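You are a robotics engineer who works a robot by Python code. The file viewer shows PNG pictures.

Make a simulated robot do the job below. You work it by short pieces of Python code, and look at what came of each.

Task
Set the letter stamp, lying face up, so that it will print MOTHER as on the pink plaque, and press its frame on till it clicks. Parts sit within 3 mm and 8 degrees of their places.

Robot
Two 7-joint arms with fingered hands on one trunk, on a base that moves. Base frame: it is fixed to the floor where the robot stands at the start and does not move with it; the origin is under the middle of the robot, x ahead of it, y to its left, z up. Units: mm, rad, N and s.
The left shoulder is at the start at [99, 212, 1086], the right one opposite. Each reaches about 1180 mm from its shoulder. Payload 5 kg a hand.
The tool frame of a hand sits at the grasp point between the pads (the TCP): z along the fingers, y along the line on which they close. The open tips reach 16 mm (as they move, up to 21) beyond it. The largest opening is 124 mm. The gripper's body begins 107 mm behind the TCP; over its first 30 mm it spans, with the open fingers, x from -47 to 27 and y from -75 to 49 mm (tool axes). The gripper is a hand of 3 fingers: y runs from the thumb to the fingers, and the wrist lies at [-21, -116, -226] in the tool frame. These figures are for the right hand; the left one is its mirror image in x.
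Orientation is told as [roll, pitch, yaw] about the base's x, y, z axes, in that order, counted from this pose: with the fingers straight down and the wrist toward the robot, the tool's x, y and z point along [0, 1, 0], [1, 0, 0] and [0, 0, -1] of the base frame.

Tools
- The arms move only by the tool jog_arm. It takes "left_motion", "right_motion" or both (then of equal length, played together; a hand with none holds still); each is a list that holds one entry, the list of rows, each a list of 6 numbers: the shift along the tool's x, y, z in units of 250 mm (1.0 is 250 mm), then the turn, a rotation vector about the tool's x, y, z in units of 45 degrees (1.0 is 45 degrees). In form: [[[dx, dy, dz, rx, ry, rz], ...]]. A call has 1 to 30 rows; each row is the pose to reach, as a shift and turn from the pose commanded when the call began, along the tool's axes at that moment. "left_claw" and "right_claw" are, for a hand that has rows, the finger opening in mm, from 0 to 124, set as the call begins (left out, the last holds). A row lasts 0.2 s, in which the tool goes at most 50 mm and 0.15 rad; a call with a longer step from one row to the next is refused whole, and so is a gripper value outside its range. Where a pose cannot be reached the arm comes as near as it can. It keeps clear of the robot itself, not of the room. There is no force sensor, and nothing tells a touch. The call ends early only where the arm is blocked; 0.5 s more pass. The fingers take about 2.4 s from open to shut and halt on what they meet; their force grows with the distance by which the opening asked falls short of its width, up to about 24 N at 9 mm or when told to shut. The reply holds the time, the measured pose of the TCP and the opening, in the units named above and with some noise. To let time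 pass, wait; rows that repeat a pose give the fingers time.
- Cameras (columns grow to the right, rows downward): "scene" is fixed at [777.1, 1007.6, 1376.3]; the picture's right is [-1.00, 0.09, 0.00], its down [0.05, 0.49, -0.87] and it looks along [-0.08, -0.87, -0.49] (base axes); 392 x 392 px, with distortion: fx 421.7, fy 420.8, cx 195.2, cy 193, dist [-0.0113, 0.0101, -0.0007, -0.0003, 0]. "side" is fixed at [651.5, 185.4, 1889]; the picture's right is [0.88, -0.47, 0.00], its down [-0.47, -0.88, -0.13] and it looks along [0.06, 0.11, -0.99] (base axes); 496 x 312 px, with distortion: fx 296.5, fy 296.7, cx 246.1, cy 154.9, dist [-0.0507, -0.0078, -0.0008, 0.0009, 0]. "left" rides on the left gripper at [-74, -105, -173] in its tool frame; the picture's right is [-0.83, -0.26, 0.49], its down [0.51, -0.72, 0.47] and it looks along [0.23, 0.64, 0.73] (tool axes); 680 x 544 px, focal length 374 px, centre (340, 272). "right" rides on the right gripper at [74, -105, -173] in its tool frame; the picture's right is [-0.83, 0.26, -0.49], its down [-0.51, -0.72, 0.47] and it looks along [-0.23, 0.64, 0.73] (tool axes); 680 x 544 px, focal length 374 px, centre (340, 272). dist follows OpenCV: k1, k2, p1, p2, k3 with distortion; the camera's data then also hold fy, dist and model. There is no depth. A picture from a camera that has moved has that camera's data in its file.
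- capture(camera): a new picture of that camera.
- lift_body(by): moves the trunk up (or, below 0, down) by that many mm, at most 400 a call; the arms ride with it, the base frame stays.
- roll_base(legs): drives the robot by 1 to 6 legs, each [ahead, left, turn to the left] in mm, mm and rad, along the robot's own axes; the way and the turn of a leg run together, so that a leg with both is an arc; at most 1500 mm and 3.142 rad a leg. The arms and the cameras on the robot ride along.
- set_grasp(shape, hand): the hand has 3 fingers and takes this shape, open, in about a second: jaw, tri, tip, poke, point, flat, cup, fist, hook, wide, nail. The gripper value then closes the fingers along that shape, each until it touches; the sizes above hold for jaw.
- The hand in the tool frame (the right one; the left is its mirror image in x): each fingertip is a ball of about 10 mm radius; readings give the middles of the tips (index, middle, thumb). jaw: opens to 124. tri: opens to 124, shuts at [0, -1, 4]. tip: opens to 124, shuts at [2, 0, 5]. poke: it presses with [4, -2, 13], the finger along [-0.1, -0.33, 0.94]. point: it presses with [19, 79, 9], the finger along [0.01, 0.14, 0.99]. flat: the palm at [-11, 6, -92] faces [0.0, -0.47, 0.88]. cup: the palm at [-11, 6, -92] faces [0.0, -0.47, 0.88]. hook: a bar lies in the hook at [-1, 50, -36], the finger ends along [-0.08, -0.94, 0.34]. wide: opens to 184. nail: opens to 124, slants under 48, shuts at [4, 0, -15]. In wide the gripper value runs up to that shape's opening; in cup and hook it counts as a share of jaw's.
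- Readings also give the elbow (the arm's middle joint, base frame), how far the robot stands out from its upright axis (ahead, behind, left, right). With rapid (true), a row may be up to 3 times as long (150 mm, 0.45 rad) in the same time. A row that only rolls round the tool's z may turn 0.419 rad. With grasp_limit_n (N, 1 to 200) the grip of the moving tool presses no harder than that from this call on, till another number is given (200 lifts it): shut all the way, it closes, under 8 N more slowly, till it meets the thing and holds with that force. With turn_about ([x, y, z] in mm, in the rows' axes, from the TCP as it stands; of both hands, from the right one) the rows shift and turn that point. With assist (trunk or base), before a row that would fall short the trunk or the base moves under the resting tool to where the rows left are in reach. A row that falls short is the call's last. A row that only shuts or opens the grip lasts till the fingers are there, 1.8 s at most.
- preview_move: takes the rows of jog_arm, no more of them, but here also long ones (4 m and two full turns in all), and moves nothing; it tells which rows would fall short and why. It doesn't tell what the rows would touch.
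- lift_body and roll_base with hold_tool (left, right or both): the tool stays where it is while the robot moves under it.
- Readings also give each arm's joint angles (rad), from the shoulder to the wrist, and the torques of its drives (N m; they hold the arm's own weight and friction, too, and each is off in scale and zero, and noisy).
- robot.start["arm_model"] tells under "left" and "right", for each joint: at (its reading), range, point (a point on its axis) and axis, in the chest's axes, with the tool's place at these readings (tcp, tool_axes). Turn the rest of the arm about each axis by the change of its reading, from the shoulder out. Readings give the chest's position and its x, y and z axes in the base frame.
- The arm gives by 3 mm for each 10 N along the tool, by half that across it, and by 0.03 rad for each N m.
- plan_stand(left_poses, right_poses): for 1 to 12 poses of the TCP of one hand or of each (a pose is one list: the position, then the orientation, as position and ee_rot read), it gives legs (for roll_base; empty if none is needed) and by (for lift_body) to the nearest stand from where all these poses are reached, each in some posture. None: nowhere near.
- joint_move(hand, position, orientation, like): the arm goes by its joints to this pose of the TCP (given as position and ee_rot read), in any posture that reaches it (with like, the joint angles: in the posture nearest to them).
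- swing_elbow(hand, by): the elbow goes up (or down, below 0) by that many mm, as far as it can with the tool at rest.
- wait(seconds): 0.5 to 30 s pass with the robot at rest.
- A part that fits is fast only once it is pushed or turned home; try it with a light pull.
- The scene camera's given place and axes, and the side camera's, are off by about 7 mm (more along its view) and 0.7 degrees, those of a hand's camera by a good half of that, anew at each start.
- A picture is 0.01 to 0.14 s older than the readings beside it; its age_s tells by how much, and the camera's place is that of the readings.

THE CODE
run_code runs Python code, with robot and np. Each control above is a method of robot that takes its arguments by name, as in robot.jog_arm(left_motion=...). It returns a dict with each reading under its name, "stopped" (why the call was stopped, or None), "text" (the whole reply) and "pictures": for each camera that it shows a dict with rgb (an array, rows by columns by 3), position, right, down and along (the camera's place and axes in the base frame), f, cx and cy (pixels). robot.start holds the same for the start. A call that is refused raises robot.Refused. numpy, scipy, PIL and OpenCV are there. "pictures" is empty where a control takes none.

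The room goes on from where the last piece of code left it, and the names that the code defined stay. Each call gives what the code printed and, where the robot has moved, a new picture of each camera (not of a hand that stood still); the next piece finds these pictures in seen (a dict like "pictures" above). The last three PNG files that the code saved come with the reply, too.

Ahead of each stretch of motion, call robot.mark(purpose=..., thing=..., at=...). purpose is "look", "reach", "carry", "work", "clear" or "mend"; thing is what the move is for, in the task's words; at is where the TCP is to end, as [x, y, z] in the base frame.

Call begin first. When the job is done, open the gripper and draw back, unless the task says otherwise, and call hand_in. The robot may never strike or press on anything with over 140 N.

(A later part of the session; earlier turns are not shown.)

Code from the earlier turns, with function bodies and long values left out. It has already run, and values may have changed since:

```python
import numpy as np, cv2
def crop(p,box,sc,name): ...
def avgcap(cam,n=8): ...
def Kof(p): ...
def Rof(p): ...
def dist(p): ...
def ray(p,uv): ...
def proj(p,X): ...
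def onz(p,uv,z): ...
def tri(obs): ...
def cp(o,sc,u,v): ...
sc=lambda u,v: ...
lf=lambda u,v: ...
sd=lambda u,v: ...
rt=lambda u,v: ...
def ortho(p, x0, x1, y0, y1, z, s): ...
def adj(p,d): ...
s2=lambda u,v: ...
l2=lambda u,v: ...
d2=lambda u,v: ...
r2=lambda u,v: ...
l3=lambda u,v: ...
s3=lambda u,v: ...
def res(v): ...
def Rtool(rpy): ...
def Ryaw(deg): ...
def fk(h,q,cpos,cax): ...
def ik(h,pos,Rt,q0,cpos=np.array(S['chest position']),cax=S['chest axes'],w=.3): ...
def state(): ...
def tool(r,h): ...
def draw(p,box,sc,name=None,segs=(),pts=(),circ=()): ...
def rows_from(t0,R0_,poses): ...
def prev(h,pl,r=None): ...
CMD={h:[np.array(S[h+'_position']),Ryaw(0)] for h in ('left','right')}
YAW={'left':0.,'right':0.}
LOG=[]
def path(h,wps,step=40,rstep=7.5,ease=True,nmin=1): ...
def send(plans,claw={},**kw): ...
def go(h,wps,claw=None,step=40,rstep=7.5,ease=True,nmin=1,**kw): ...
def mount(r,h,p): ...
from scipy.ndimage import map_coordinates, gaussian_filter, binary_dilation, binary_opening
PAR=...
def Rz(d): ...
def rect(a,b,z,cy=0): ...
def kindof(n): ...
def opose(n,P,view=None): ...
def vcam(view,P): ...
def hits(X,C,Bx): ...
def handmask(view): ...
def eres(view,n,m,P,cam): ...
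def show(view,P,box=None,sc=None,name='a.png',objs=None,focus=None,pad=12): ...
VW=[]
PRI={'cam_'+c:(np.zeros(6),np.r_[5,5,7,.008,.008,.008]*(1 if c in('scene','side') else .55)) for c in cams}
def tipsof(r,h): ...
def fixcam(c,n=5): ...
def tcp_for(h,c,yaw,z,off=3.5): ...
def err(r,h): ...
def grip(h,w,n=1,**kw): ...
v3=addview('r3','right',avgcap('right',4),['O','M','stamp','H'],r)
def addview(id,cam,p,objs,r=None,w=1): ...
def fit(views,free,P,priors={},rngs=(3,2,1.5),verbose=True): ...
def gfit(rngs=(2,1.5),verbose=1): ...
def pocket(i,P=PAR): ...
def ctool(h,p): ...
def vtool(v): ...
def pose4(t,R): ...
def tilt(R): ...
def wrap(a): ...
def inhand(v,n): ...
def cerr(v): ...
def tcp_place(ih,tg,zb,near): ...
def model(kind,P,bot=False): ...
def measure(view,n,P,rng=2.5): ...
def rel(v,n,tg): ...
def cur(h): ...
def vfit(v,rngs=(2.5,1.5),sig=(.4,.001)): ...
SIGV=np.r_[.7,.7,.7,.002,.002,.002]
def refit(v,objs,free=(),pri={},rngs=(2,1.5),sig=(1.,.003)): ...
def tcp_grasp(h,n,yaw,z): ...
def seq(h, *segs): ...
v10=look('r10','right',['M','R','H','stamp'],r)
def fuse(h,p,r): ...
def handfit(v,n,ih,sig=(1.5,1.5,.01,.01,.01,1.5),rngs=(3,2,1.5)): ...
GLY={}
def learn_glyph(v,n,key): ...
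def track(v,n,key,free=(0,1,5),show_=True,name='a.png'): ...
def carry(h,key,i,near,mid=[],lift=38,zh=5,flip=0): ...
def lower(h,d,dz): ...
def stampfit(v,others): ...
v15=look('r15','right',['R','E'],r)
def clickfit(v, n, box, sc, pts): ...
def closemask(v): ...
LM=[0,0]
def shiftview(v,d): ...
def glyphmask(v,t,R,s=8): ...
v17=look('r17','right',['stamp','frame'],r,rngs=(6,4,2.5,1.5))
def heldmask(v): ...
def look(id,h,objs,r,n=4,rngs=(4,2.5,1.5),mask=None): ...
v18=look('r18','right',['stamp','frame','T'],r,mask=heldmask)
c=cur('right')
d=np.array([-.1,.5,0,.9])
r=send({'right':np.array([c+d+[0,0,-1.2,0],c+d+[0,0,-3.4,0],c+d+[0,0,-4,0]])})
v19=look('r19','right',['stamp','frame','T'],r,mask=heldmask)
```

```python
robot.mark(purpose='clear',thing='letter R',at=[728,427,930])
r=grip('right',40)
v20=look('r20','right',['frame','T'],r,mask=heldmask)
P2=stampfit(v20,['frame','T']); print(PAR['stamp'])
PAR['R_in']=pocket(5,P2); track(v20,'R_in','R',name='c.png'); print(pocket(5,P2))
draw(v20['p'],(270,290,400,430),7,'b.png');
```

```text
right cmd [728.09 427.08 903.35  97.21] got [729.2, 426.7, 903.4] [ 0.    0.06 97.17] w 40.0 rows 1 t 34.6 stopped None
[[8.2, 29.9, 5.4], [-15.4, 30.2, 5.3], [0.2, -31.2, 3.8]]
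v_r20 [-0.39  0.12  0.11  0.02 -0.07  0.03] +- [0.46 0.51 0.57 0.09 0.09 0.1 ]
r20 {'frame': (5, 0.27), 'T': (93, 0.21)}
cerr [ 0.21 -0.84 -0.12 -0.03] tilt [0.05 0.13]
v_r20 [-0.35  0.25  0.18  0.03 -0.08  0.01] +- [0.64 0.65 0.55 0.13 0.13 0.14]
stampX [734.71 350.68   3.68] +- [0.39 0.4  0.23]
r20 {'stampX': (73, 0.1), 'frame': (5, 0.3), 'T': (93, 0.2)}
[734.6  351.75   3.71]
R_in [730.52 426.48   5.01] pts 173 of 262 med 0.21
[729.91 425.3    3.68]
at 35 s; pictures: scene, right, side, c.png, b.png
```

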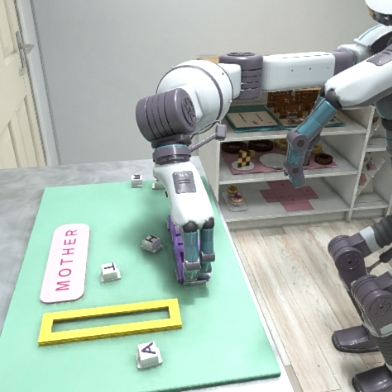

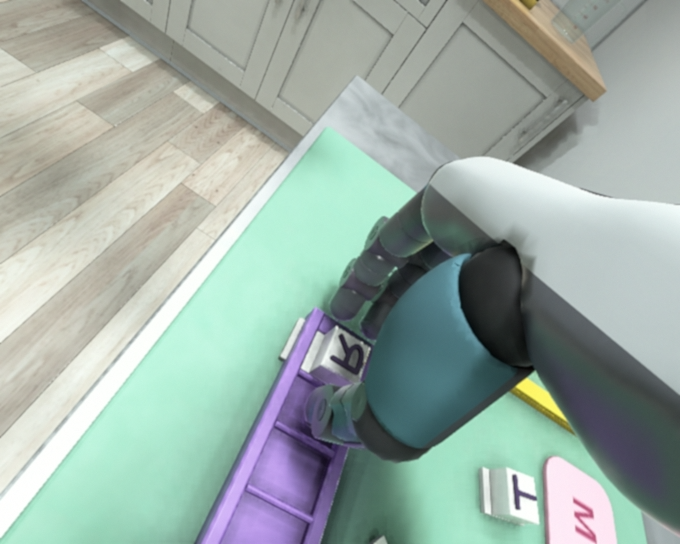

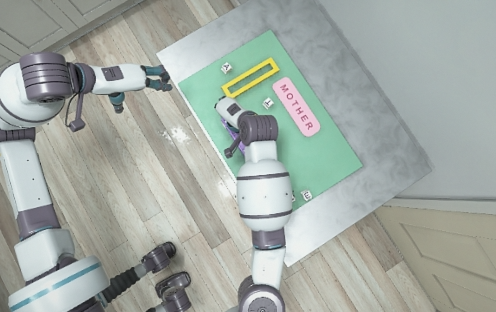

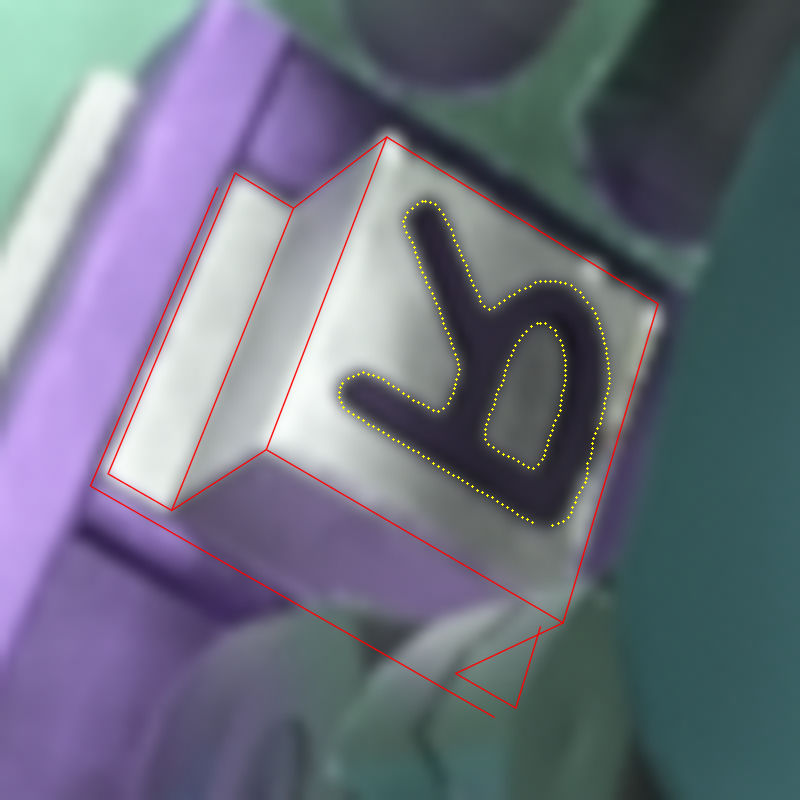

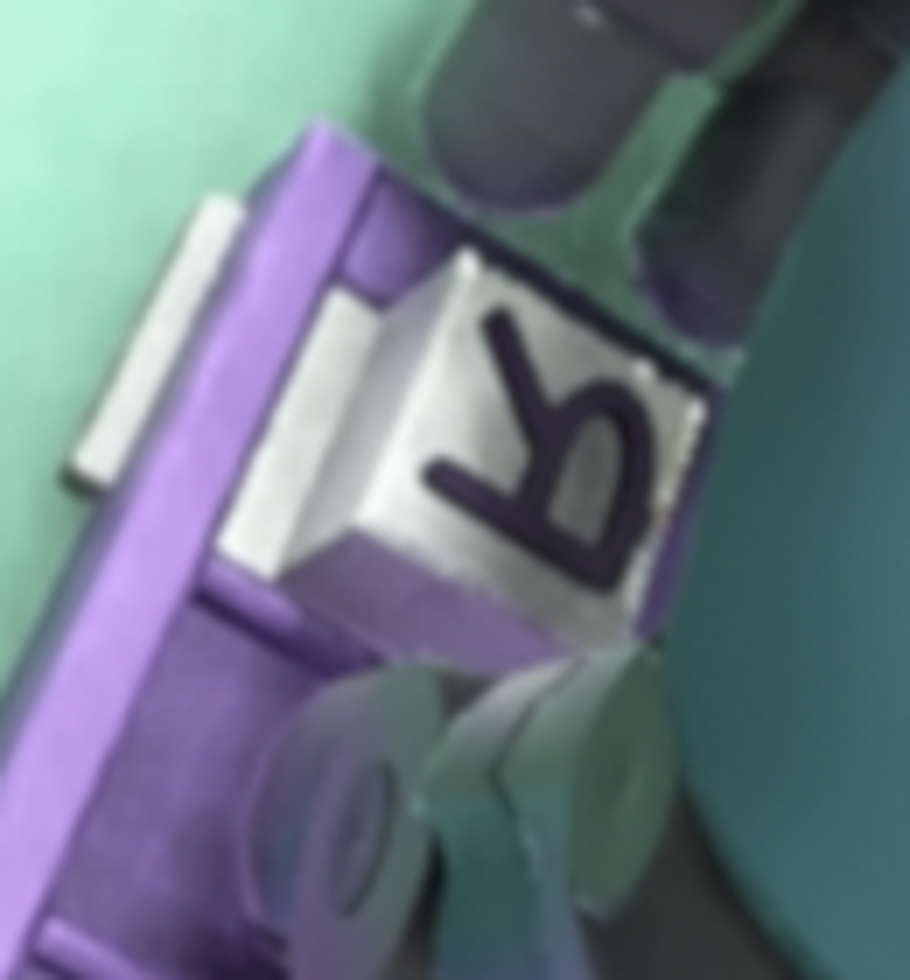

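```python
def newstamp(val):
    k='stamp_%d'%len([n for n in PAR if n.startswith('stamp_')]); PAR[k]=PAR['stamp'].copy()
    for v in VW: v['objs']=[k if n=='stamp' else n for n in v['objs']]
    PAR['stamp']=np.array(val).copy()
v19['objs']=['frame','T']; newstamp(PAR['stampX']); v20['objs']=['stamp','frame','T']
gfit((1.5,),verbose=1)
def seq(h,*segs):
    keep=(list(CMD[h]),YAW[h]); out=[]
    for wps,step,ease in segs:
        Q=path(h,wps,step,rstep=8.3,ease=ease); out.append(Q); CMD[h]=[Q[-1][:3],None]; YAW[h]=Q[-1][3]
    CMD[h],YAW[h]=keep; return np.vstack(out)
def reach(h,n,yaw,z=893.8,claw=46,mid=[]):
    g=tcp_grasp(h,n,yaw,z); print(g)
    robot.mark(purpose='reach',thing='letter '+n,at=[round(x) for x in g[:3]])
    c=cur(h); d=g-c; u=d/np.linalg.norm(d[:2]); u[2]=0; zt=max(950,c[2]-0 if c[2]>950 else 0)
    w=([c+[0,0,25,0],np.r_[(c+u*22)[:2],950,(c+u*22)[3]]] if c[2]<930 else [])+mid+[np.r_[(g-u*20)[:2],946,(g-u*20)[3]],g+[0,0,28,0]]
    Q=seq(h,(w,42,True),([g+[0,0,4,0]],12,False),([g],4,False)); print(len(Q))
    return Q
Q=reach('right','E',PAR['E'][2])
print(robot.preview_move(right_motion=[rows_from(*CMD['right'],[(q[:3],Ryaw(q[3])) for q in Q[:30]])])['text'])
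```

```text
zm [874.69] +- [0.67]
blk [24.39 26.15 17.74 35.    3.03] +- [0.07 0.07 0.3  0.13 0.29]
stp [ 49.82 203.14  12.63  34.85  29.91   2.96   4.46] +- [0.12 0.36 0.36 0.18 0.05 0.09 0.23]
frm [ 56.98 210.35   7.82  26.07 177.85] +- [0.17 0.6  0.48 0.1  0.53]
E [836.11  81.5  -91.42] +- [0.53 0.55 0.59]
H [802.79 344.39 -37.96] +- [0.41 0.39 0.22]
M [888.31 137.37 -16.13] +- [0.51 0.52 0.48]
N [781.75  99.34  -1.77] +- [0.44 0.48 0.32]
O [688.48 129.4    3.15] +- [0.38 0.41 0.39]
O2 [686.46 129.18   2.19] +- [0.65 0.51 1.31]
R [ 965.64   96.03 -137.48] +- [0.64 0.63 0.66]
T [876.41 423.22  13.3 ] +- [0.55 0.5  0.25]
frame [864.43 532.72  93.81] +- [0.73 0.65 0.1 ]
stamp [734.54 350.95   3.69] +- [0.45 0.42 0.22]
stamp_0 [735.04 351.42   3.73] +- [0.37 0.36 0.09]
stamp_1 [734.42 351.96   3.73] +- [0.36 0.35 0.1 ]
cam_scene [-1.68  3.68 -0.72 -0.3   0.06  0.09] +- [2.96 2.6  2.88 0.17 0.19 0.19]
cam_side [ 2.63 -0.47  1.2   0.06  0.4   0.16] +- [4.26 4.23 4.23 0.23 0.24 0.26]
cam_left [ 0.49 -1.41 -7.57 -0.01  0.01 -0.05] +- [1.33 1.18 1.35 0.14 0.14 0.13]
cam_right [ 1.22 -0.5   3.9   0.09 -0.35 -0.05] +- [0.51 0.51 0.62 0.07 0.06 0.07]
r18 {'stamp_1': (74, 0.12), 'frame': (6, 0.17), 'T': (93, 0.16)}
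r19 {'frame': (6, 0.17), 'T': (91, 0.18)}
r20 {'stamp': (73, 0.1), 'frame': (5, 0.19), 'T': (93, 0.19)}
[839.49  80.92 893.8  -91.42]
30
right hand would fall short: row 24, 25, 26, 27, 28, 29, 30 (row 24: joint 5, 6 at its end (1 is at the shoulder); short by 6.0 mm and 1.658 rad; another posture of the arm reaches the last pose; with assist the robot looks for a place from which the rows are in reach)
right fingertips at the last pose, as now bent (base frame): [[847.0, 51.0, 889.0], [824.0, 51.0, 889.0], [840.0, 112.0, 890.0]]
at 35 s; pictures: scene, side
```

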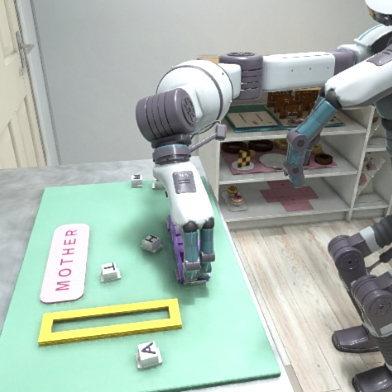

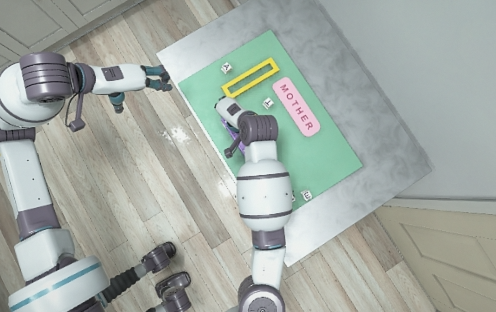

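```python
def rows(h,Q):
    R=Ryaw(YAW[h]); return [list(np.r_[R.T@(q[:3]-CMD[h][0])/250,0,0,-(q[3]-YAW[h])/45]) for q in Q]
def send(plans,claw={},**kw):
    a={}
    for h,Q in plans.items():
        a[h+'_motion']=[rows(h,Q)]
        if claw.get(h) is not None: a[h+'_claw']=claw[h]
    r=robot.jog_arm(**a,**kw)
    for h,Q in plans.items():
        CMD[h]=[np.array(Q[-1][:3]),Ryaw(Q[-1][3])]; YAW[h]=float(Q[-1][3])
        print(h,'cmd',np.array(Q[-1]),'got',r[h+'_position'],np.degrees(r[h+'_ee_rot']).round(2),'w',r[h+'_grip_width'],'rows',len(Q),'t',r['clock'],'stopped',r['stopped'])
    LOG.append(r); return r
def pv(h,Q):
    t=robot.preview_move(**{h+'_motion':[rows(h,Q)]})['text']; print(t); return t.startswith('every row')
print(np.array(rows('right',Q))[[0,10,22,23,29]])
pv('right',Q)
```

```text
[[ 0.    0.   -0.09  0.    0.   -0.  ]
 [-0.11 -0.61 -0.19  0.    0.    1.77]
 [-0.25 -1.34 -0.17  0.    0.    3.93]
 [-0.26 -1.4  -0.12  0.    0.    4.11]
 [-0.27 -1.43  0.04  0.    0.    4.19]]
every row is in reach
right fingertips at the last pose, as now bent (base frame): [[847.0, 51.0, 889.0], [824.0, 51.0, 889.0], [840.0, 112.0, 890.0]]
at 35 s; pictures: scene, side
```

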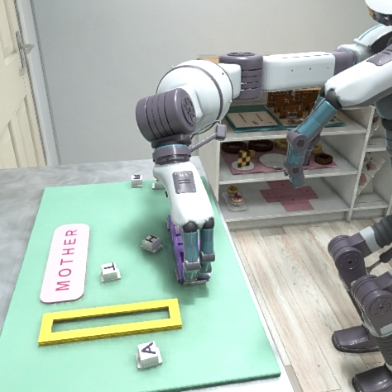

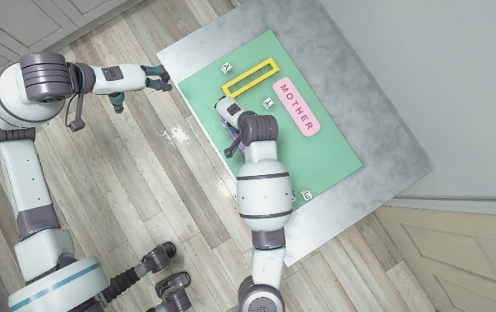

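```python
r=send({'right':Q},{'right':46})
v21=look('r21','right',['E'],r,mask=closemask)
print(inhand(v21,'E'))
show(v21,PAR,(280,300,400,420),7,'a.png',objs=['E']);
```

```text
right cmd [839.49  80.92 893.8  -91.42] got [838.9, 82.3, 893.3] [ -0.11  -0.17 -91.62] w 45.5 rows 30 t 41.0 stopped None
v_r21 [ 0.48 -0.52  0.17  0.06  0.05 -0.01] +- [0.4  0.41 0.67 0.1  0.1  0.11]
r21 {'E': (31, 0.5)}
cerr [-1.06 -0.16 -0.13 -0.21] tilt [-0.17 -0.18]
[ -0.74  -2.29 -18.98   0.17   0.18   0.21]
at 41 s; pictures: scene, right, side, a.png
```

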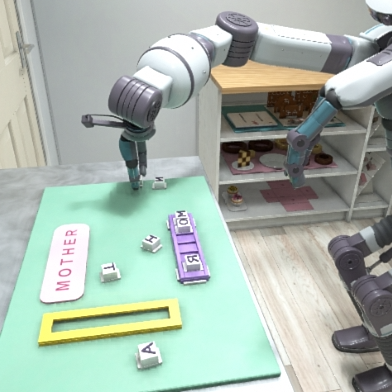

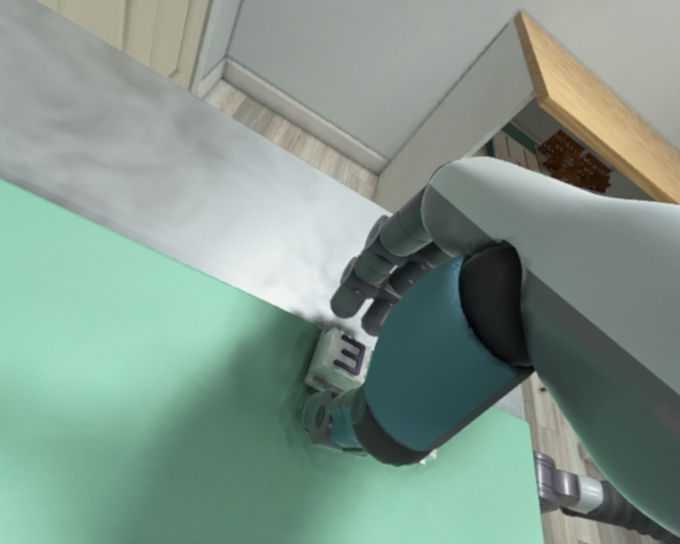

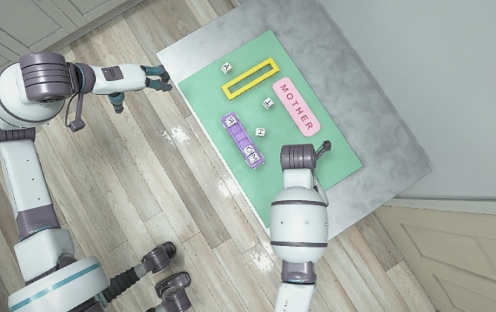

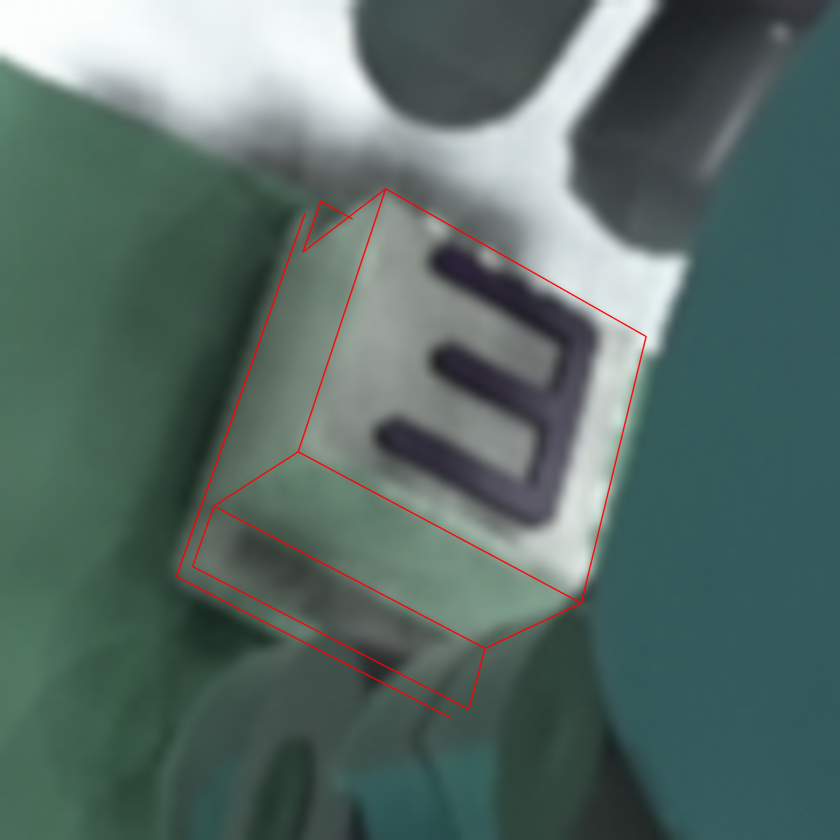

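```python
learn_glyph(v21,'E','E'); learn_glyph(v3,'O','O'); learn_glyph(v10,'M','M'); learn_glyph(v15,'R','R')
for k,G in GLY.items(): print(k,len(G),G.min(0),G.max(0),(G.min(0)+G.max(0))/2)
c=cur('right'); c[:3]+=Rz(c[3])@[0,.6,0]
r=send({'right':np.array([c]*5)},{'right':0},grasp_limit_n=10); print(r['right_fingertips'])
v22=look('r22','right',[],r)
PAR['E_h']=inhand(v22,'E'); print(PAR['E_h']); track(v22,'E_h','E');
```

```text
M 267 [ -9.33 -10.53  18.74] [10.11  9.79 18.74] [ 0.39 -0.37 18.74]
O 249 [ -9.17 -10.78  18.74] [10.37  9.33 18.74] [ 0.6  -0.73 18.74]
R 262 [-9.13 -8.23 18.74] [10.22  9.89 18.74] [ 0.55  0.83 18.74]
E 190 [-9.54 -8.28 18.74] [10.88  8.09 18.74] [ 0.67 -0.1  18.74]
right cmd [840.09  80.9  893.8  -91.42] got [840.2, 81.2, 893.4] [ -0.11  -0.17 -91.62] w 18.4 rows 5 t 42.9 stopped None
[[7.5, 20.3, 5.0], [-15.4, 17.2, 5.0], [1.1, -20.3, 4.4]]
cerr [-0.29 -0.3   0.05 -0.16] tilt [-0.14 -0.11]
[ -0.84  -3.67 -19.16   0.14   0.11   0.16]
E_h [ -0.91  -3.21 -19.16   0.14   0.11  -7.9 ] pts 150 of 190 med 0.25
at 43 s; pictures: scene, right, side, a.png
```

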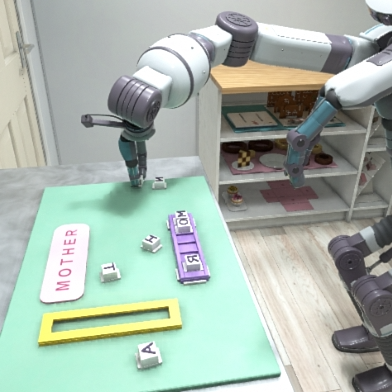

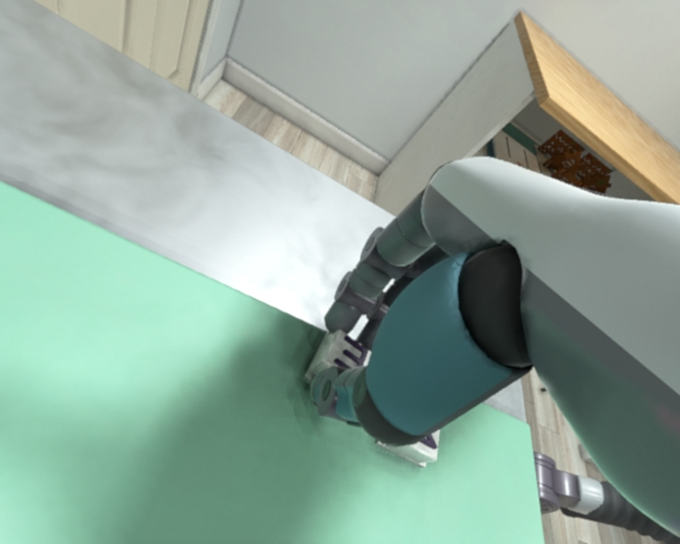

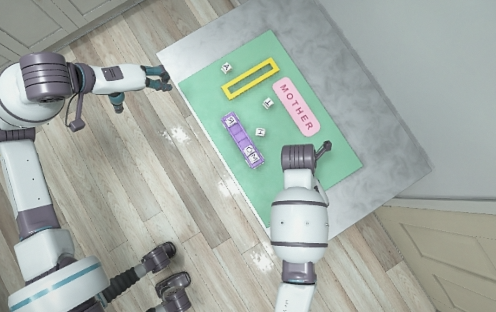

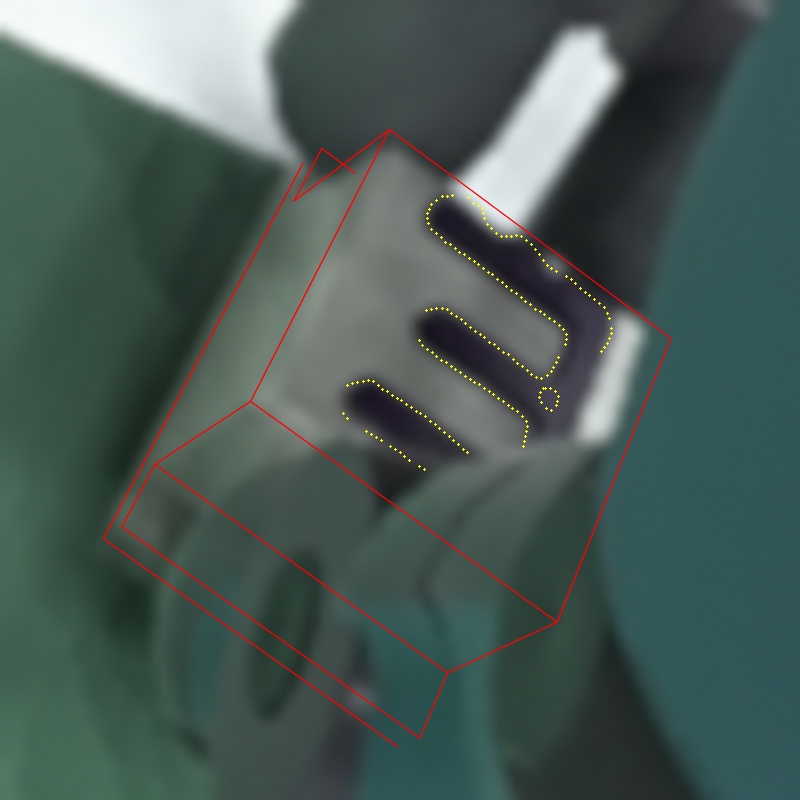

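```python
PAR['E_h'][0]-=.5
r=carry('right','E',4,4,zh=6)
v23=look('r23','right',['stamp','frame','T','H'],r,mask=heldmask)
track(v23,'E_h','E'); print('rel',rel(v23,'E_h',pocket(4)),r['right_fingertips'])
draw(v23['p'],(285,305,385,405),8,'c.png'); show(v23,PAR,(130,100,480,544),2,'b.png');
```

```text
goal [732.39 399.15 912.48  11.59]
right cmd [732.39 399.15 912.48  11.59] got [732.9, 399.0, 911.5] [ 0.23 -0.06 11.52] w 18.3 rows 18 t 47.0 stopped None
v_r23 [0.28 0.02 0.31 0.02 0.03 0.04] +- [0.32 0.22 0.17 0.04 0.06 0.03]
r23 {'stamp': (80, 0.11), 'frame': (191, 0.07), 'T': (30, 0.21)}
cerr [ 0.5  -1.37 -0.82 -0.07] tilt [ 0.16 -0.15]
E_h [ -1.58  -3.39 -19.16   0.14   0.11  -6.61] pts 161 of 190 med 0.19
rel [ 0.3  -1.54  5.17  0.31 -0.02  1.22] [[7.4, 18.8, 4.8], [-14.7, 17.6, 5.1], [0.5, -20.7, 4.1]]
at 47 s; pictures: scene, right, side, a.png, c.png, b.png
```

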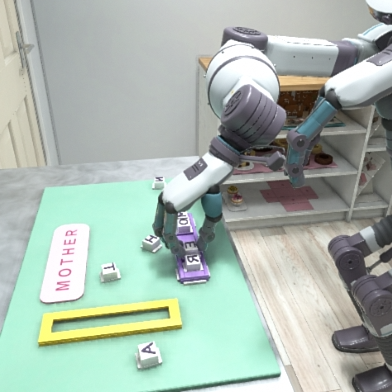

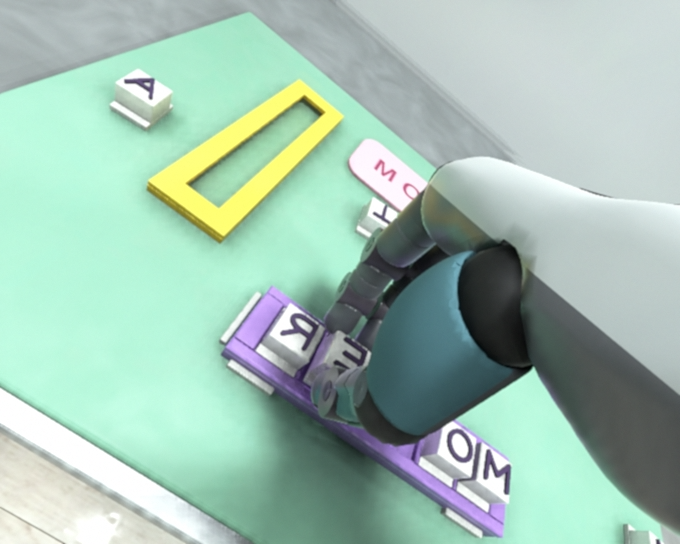

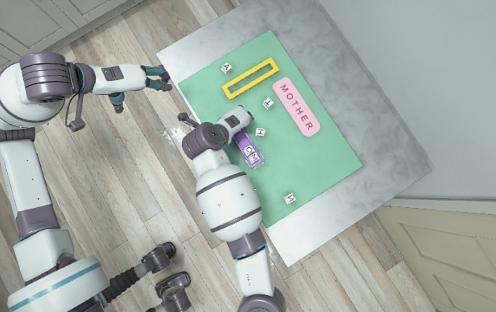

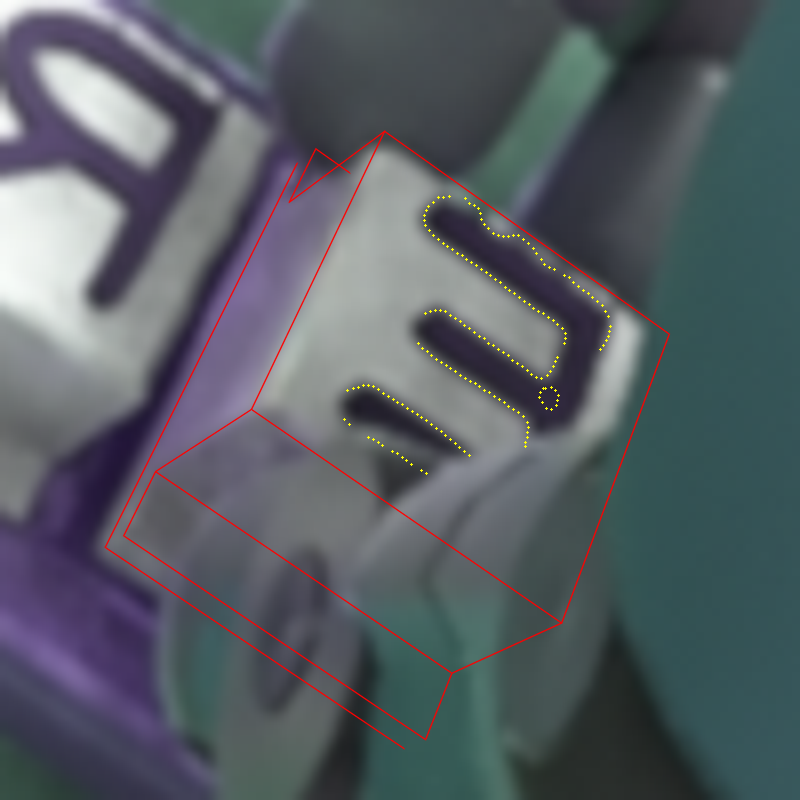

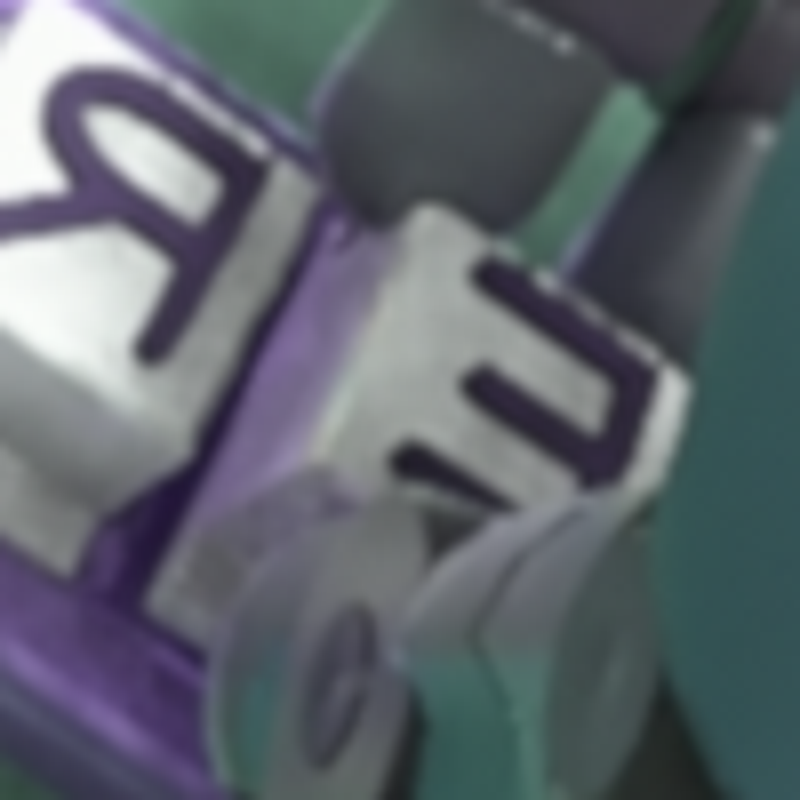

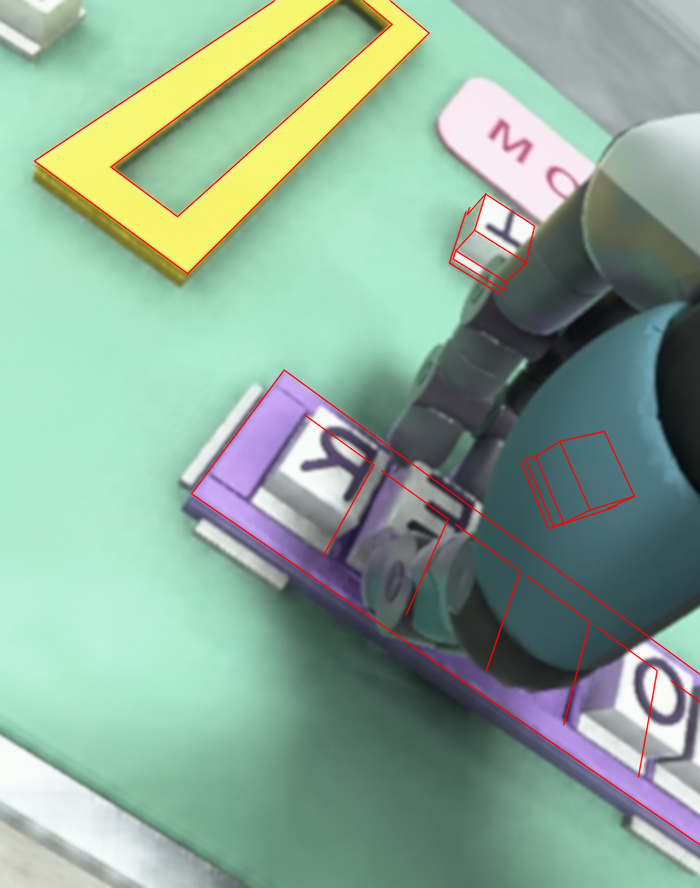

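```python
for k,i in (('O_in',1),('M_in',0),('R_in',5)): PAR[k]=pocket(i)
PAR['stampX']=PAR['stamp'].copy()
refit(v23,['stampX','frame','T','O_in','M_in','R_in'],['stampX','O_in','M_in','R_in']); P2=dict(PAR); P2['stamp']=PAR['stampX']
print([pocket(i,P2) for i in (1,0,5)])
print('rel',rel(v23,'E_h',pocket(4,P2)))
keep=PAR['E_h'].copy(); a,b,h,f_,fh=PAR['blk']
clickfit(v23,'E_h',(285,305),8,[((a/2,b/2,h),(427,195)),((-a/2,b/2,h),(303,462)),((-f_/2,b/2,0),(138,606))])
print('rel',rel(v23,'E_h',pocket(4,P2)),cerr(v23))
show(v23,PAR,(215,270,520,544),4,'b.png',objs=['stampX','O_in','M_in','R_in','E_h']);
```

```text
v_r23 [ 0.4   0.11  0.2   0.02 -0.    0.07] +- [0.54 0.28 0.3  0.05 0.1  0.06]
stampX [734.36 350.93   3.71] +- [0.29 0.23 0.12]
O_in [738.3  304.75   3.32] +- [0.34 0.39 0.6 ]
M_in [740.65 274.59   3.18] +- [0.37 0.44 0.62]
R_in [730.69 424.87   3.66] +- [0.22 0.25 0.58]
r23 {'stampX': (64, 0.07), 'frame': (191, 0.06), 'T': (30, 0.29), 'O_in': (62, 0.19), 'M_in': (67, 0.2), 'R_in': (74, 0.11)}
[array([737.27, 306.16,   3.71]), array([739.2 , 276.31,   3.71]), array([729.52, 425.54,   3.71])]
rel [ 0.36 -1.55  5.19  0.35 -0.01  1.19]
E_h [ -2.18  -3.19 -19.16   0.14   0.11  -7.58] [ 0.49 -0.43 -1.31  0.61  0.91 -0.23]
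rel [-0.25 -1.43  5.19  0.35 -0.    0.22] [ 0.37 -1.41 -0.79 -0.09]
at 47 s; pictures: b.png
```

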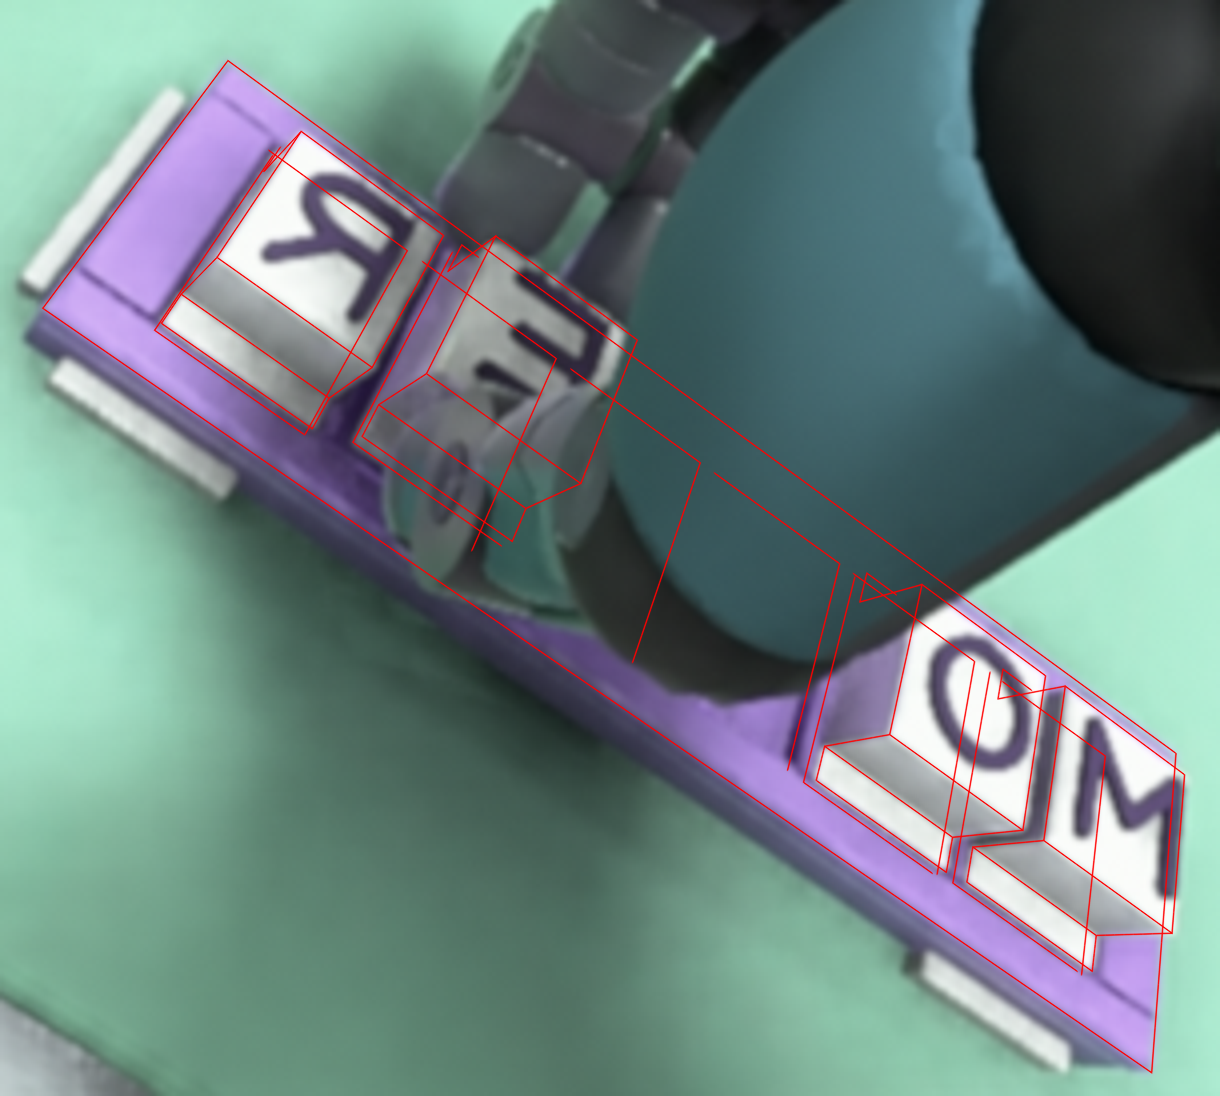

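```python
PAR['E_h']=keep.copy()
c=cur('right'); d=np.array([-.1,1.1,0,-.7])
r=send({'right':np.array([c+d+[0,0,-z,0] for z in (1.5,4,6.8,8.2)])})
v24=look('r24','right',['frame','T'],r,mask=heldmask)
refit(v24,['stampX','frame','T','O_in','M_in','R_in'],['stampX','O_in','M_in','R_in']); P2=dict(PAR); P2['stamp']=PAR['stampX']
track(v24,'E_h','E'); print('rel',rel(v24,'E_h',pocket(4,P2)),r['right_fingertips'],r['right_joint torques'],LOG[-2]['right_joint torques'])
draw(v24['p'],(270,295,385,405),8,'c.png');
```

```text
right cmd [732.29 400.25 904.28  10.89] got [732.1, 401.1, 905.3] [ 0.06 -0.17 11.  ] w 18.4 rows 4 t 48.3 stopped None
v_r24 [ 1.   -0.58  0.39  0.05  0.07  0.06] +- [0.42 0.31 0.39 0.06 0.08 0.07]
r24 {'frame': (192, 0.07), 'T': (31, 0.18)}
cerr [ 0.35 -0.36  1.09  0.02] tilt [ 0.11 -0.19]
v_r24 [ 1.14 -0.56  0.44  0.05  0.04  0.07] +- [0.52 0.27 0.29 0.05 0.09 0.06]
stampX [734.29 351.43   3.73] +- [0.29 0.23 0.12]
O_in [738.26 305.23   3.16] +- [0.33 0.37 0.58]
M_in [740.68 275.08   3.2 ] +- [0.36 0.43 0.58]
R_in [730.46 425.96   3.61] +- [0.21 0.25 0.55]
r24 {'stampX': (61, 0.12), 'frame': (192, 0.06), 'T': (31, 0.21), 'O_in': (67, 0.17), 'M_in': (68, 0.13), 'R_in': (71, 0.12)}
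E_h [ -1.49  -3.48 -19.16   0.14   0.11  -6.8 ] pts 147 of 190 med 0.16
rel [ 0.55 -0.02 -1.16  0.3  -0.05  0.39] [[7.4, 18.8, 4.8], [-14.7, 17.6, 5.1], [0.5, -20.7, 4.1]] [40.42, 1.37, 17.51, -2.06, -1.23, 0.49, 0.31] [41.5, 1.21, 17.99, -2.47, -1.4, 0.14, 0.18]
at 48 s; pictures: scene, right, side, a.png, c.png
```

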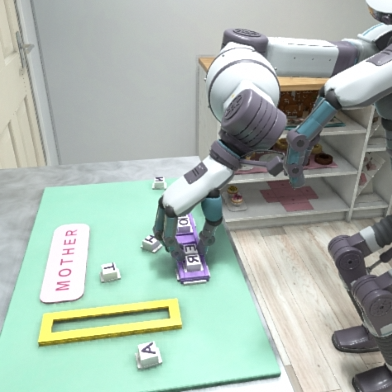

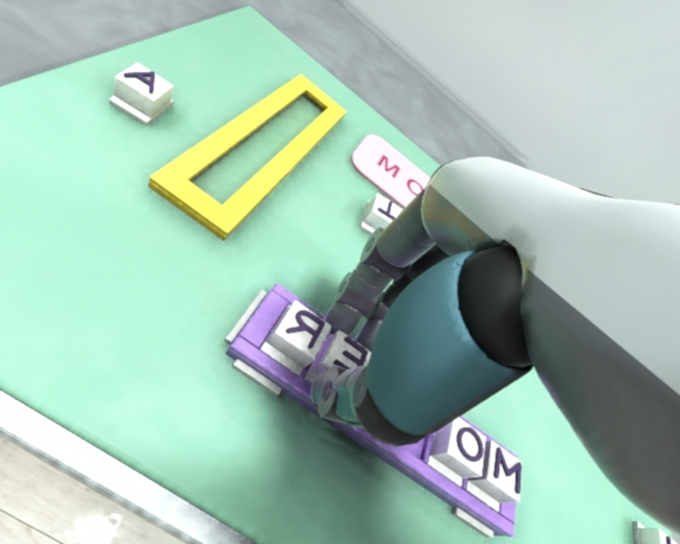

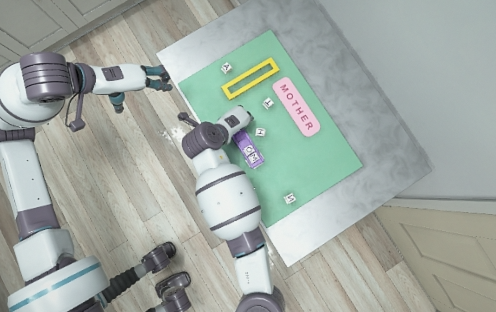

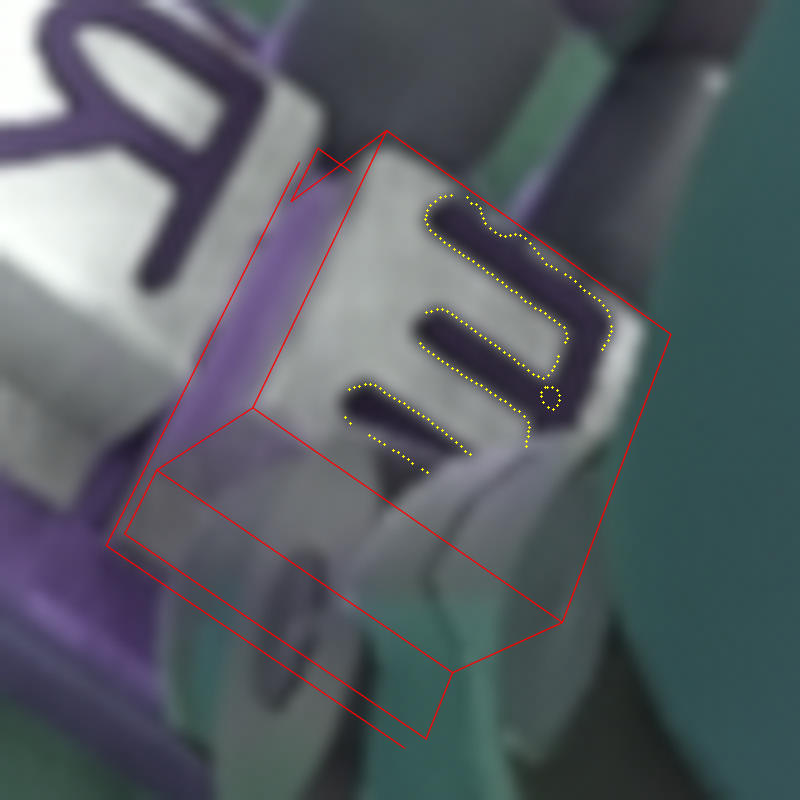

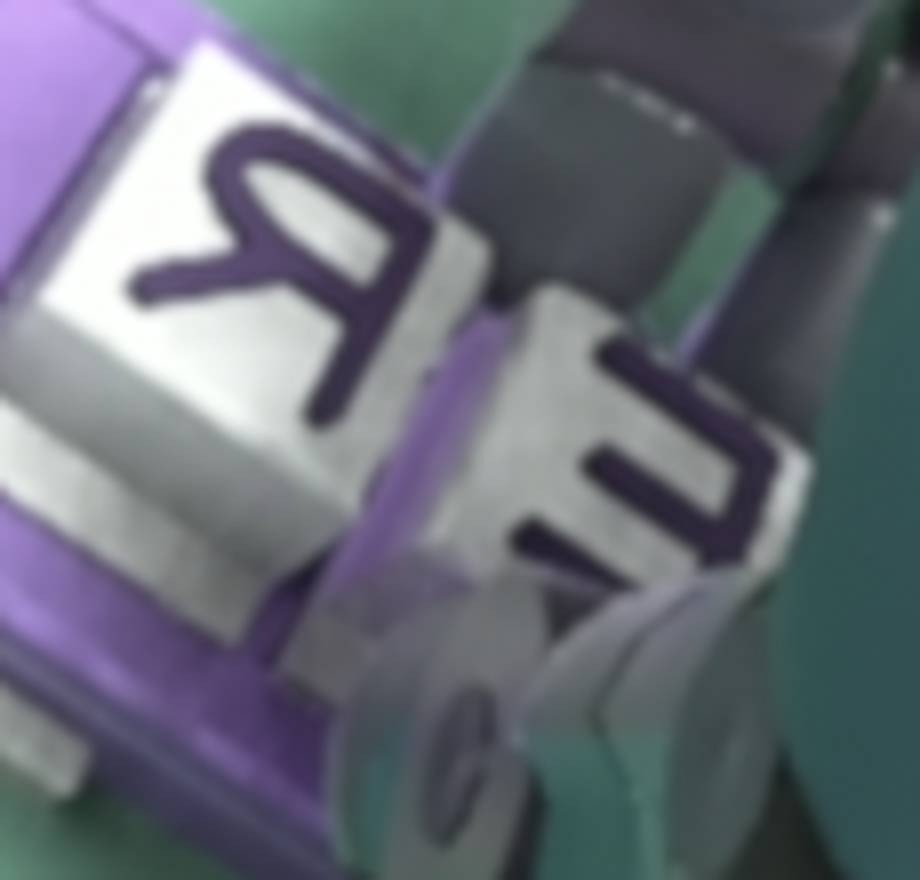

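```python
robot.mark(purpose='clear',thing='letter E',at=[640,-40,1020])
r=send({'right':np.array([cur('right')+[0,0,-.6,0]]*4)},{'right':40})
v25=look('r25','right',['frame','T'],r,mask=heldmask)
refit(v25,['stampX','frame','T','O_in','M_in','R_in'],['stampX','O_in','M_in','R_in']); P2=dict(PAR); P2['stamp']=PAR['stampX']
PAR['E_in']=pocket(4,P2)+[1.3,-.8,0]; track(v25,'E_in','E'); print(pocket(4,P2))
draw(v25['p'],(215,270,520,544),4,'c.png');
```

```text
right cmd [732.29 400.25 903.68  10.89] got [731.4, 401.1, 904.4] [ 0.17 -0.06 11.  ] w 39.7 rows 4 t 50.2 stopped None
v_r25 [ 0.47  0.03  0.4   0.04  0.04 -0.02] +- [0.42 0.32 0.4  0.06 0.08 0.07]
r25 {'frame': (192, 0.1), 'T': (29, 0.3)}
cerr [-0.7  -0.48  0.24  0.09] tilt [ 0.13 -0.08]
v_r25 [0.53 0.29 0.77 0.1  0.   0.03] +- [0.52 0.27 0.3  0.05 0.09 0.06]
stampX [734.32 351.35   3.72] +- [0.3  0.23 0.12]
O_in [738.26 305.21   3.19] +- [0.34 0.38 0.61]
M_in [740.69 274.94   3.04] +- [0.37 0.42 0.57]
R_in [730.58 425.99   3.81] +- [0.21 0.25 0.52]
r25 {'stampX': (59, 0.13), 'frame': (192, 0.08), 'T': (29, 0.38), 'O_in': (65, 0.21), 'M_in': (69, 0.18), 'R_in': (76, 0.11)}
E_in [732.88 395.62   3.38] pts 153 of 190 med 0.17
[731.41 396.12   3.72]
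at 50 s; pictures: scene, right, side, a.png, c.png
```

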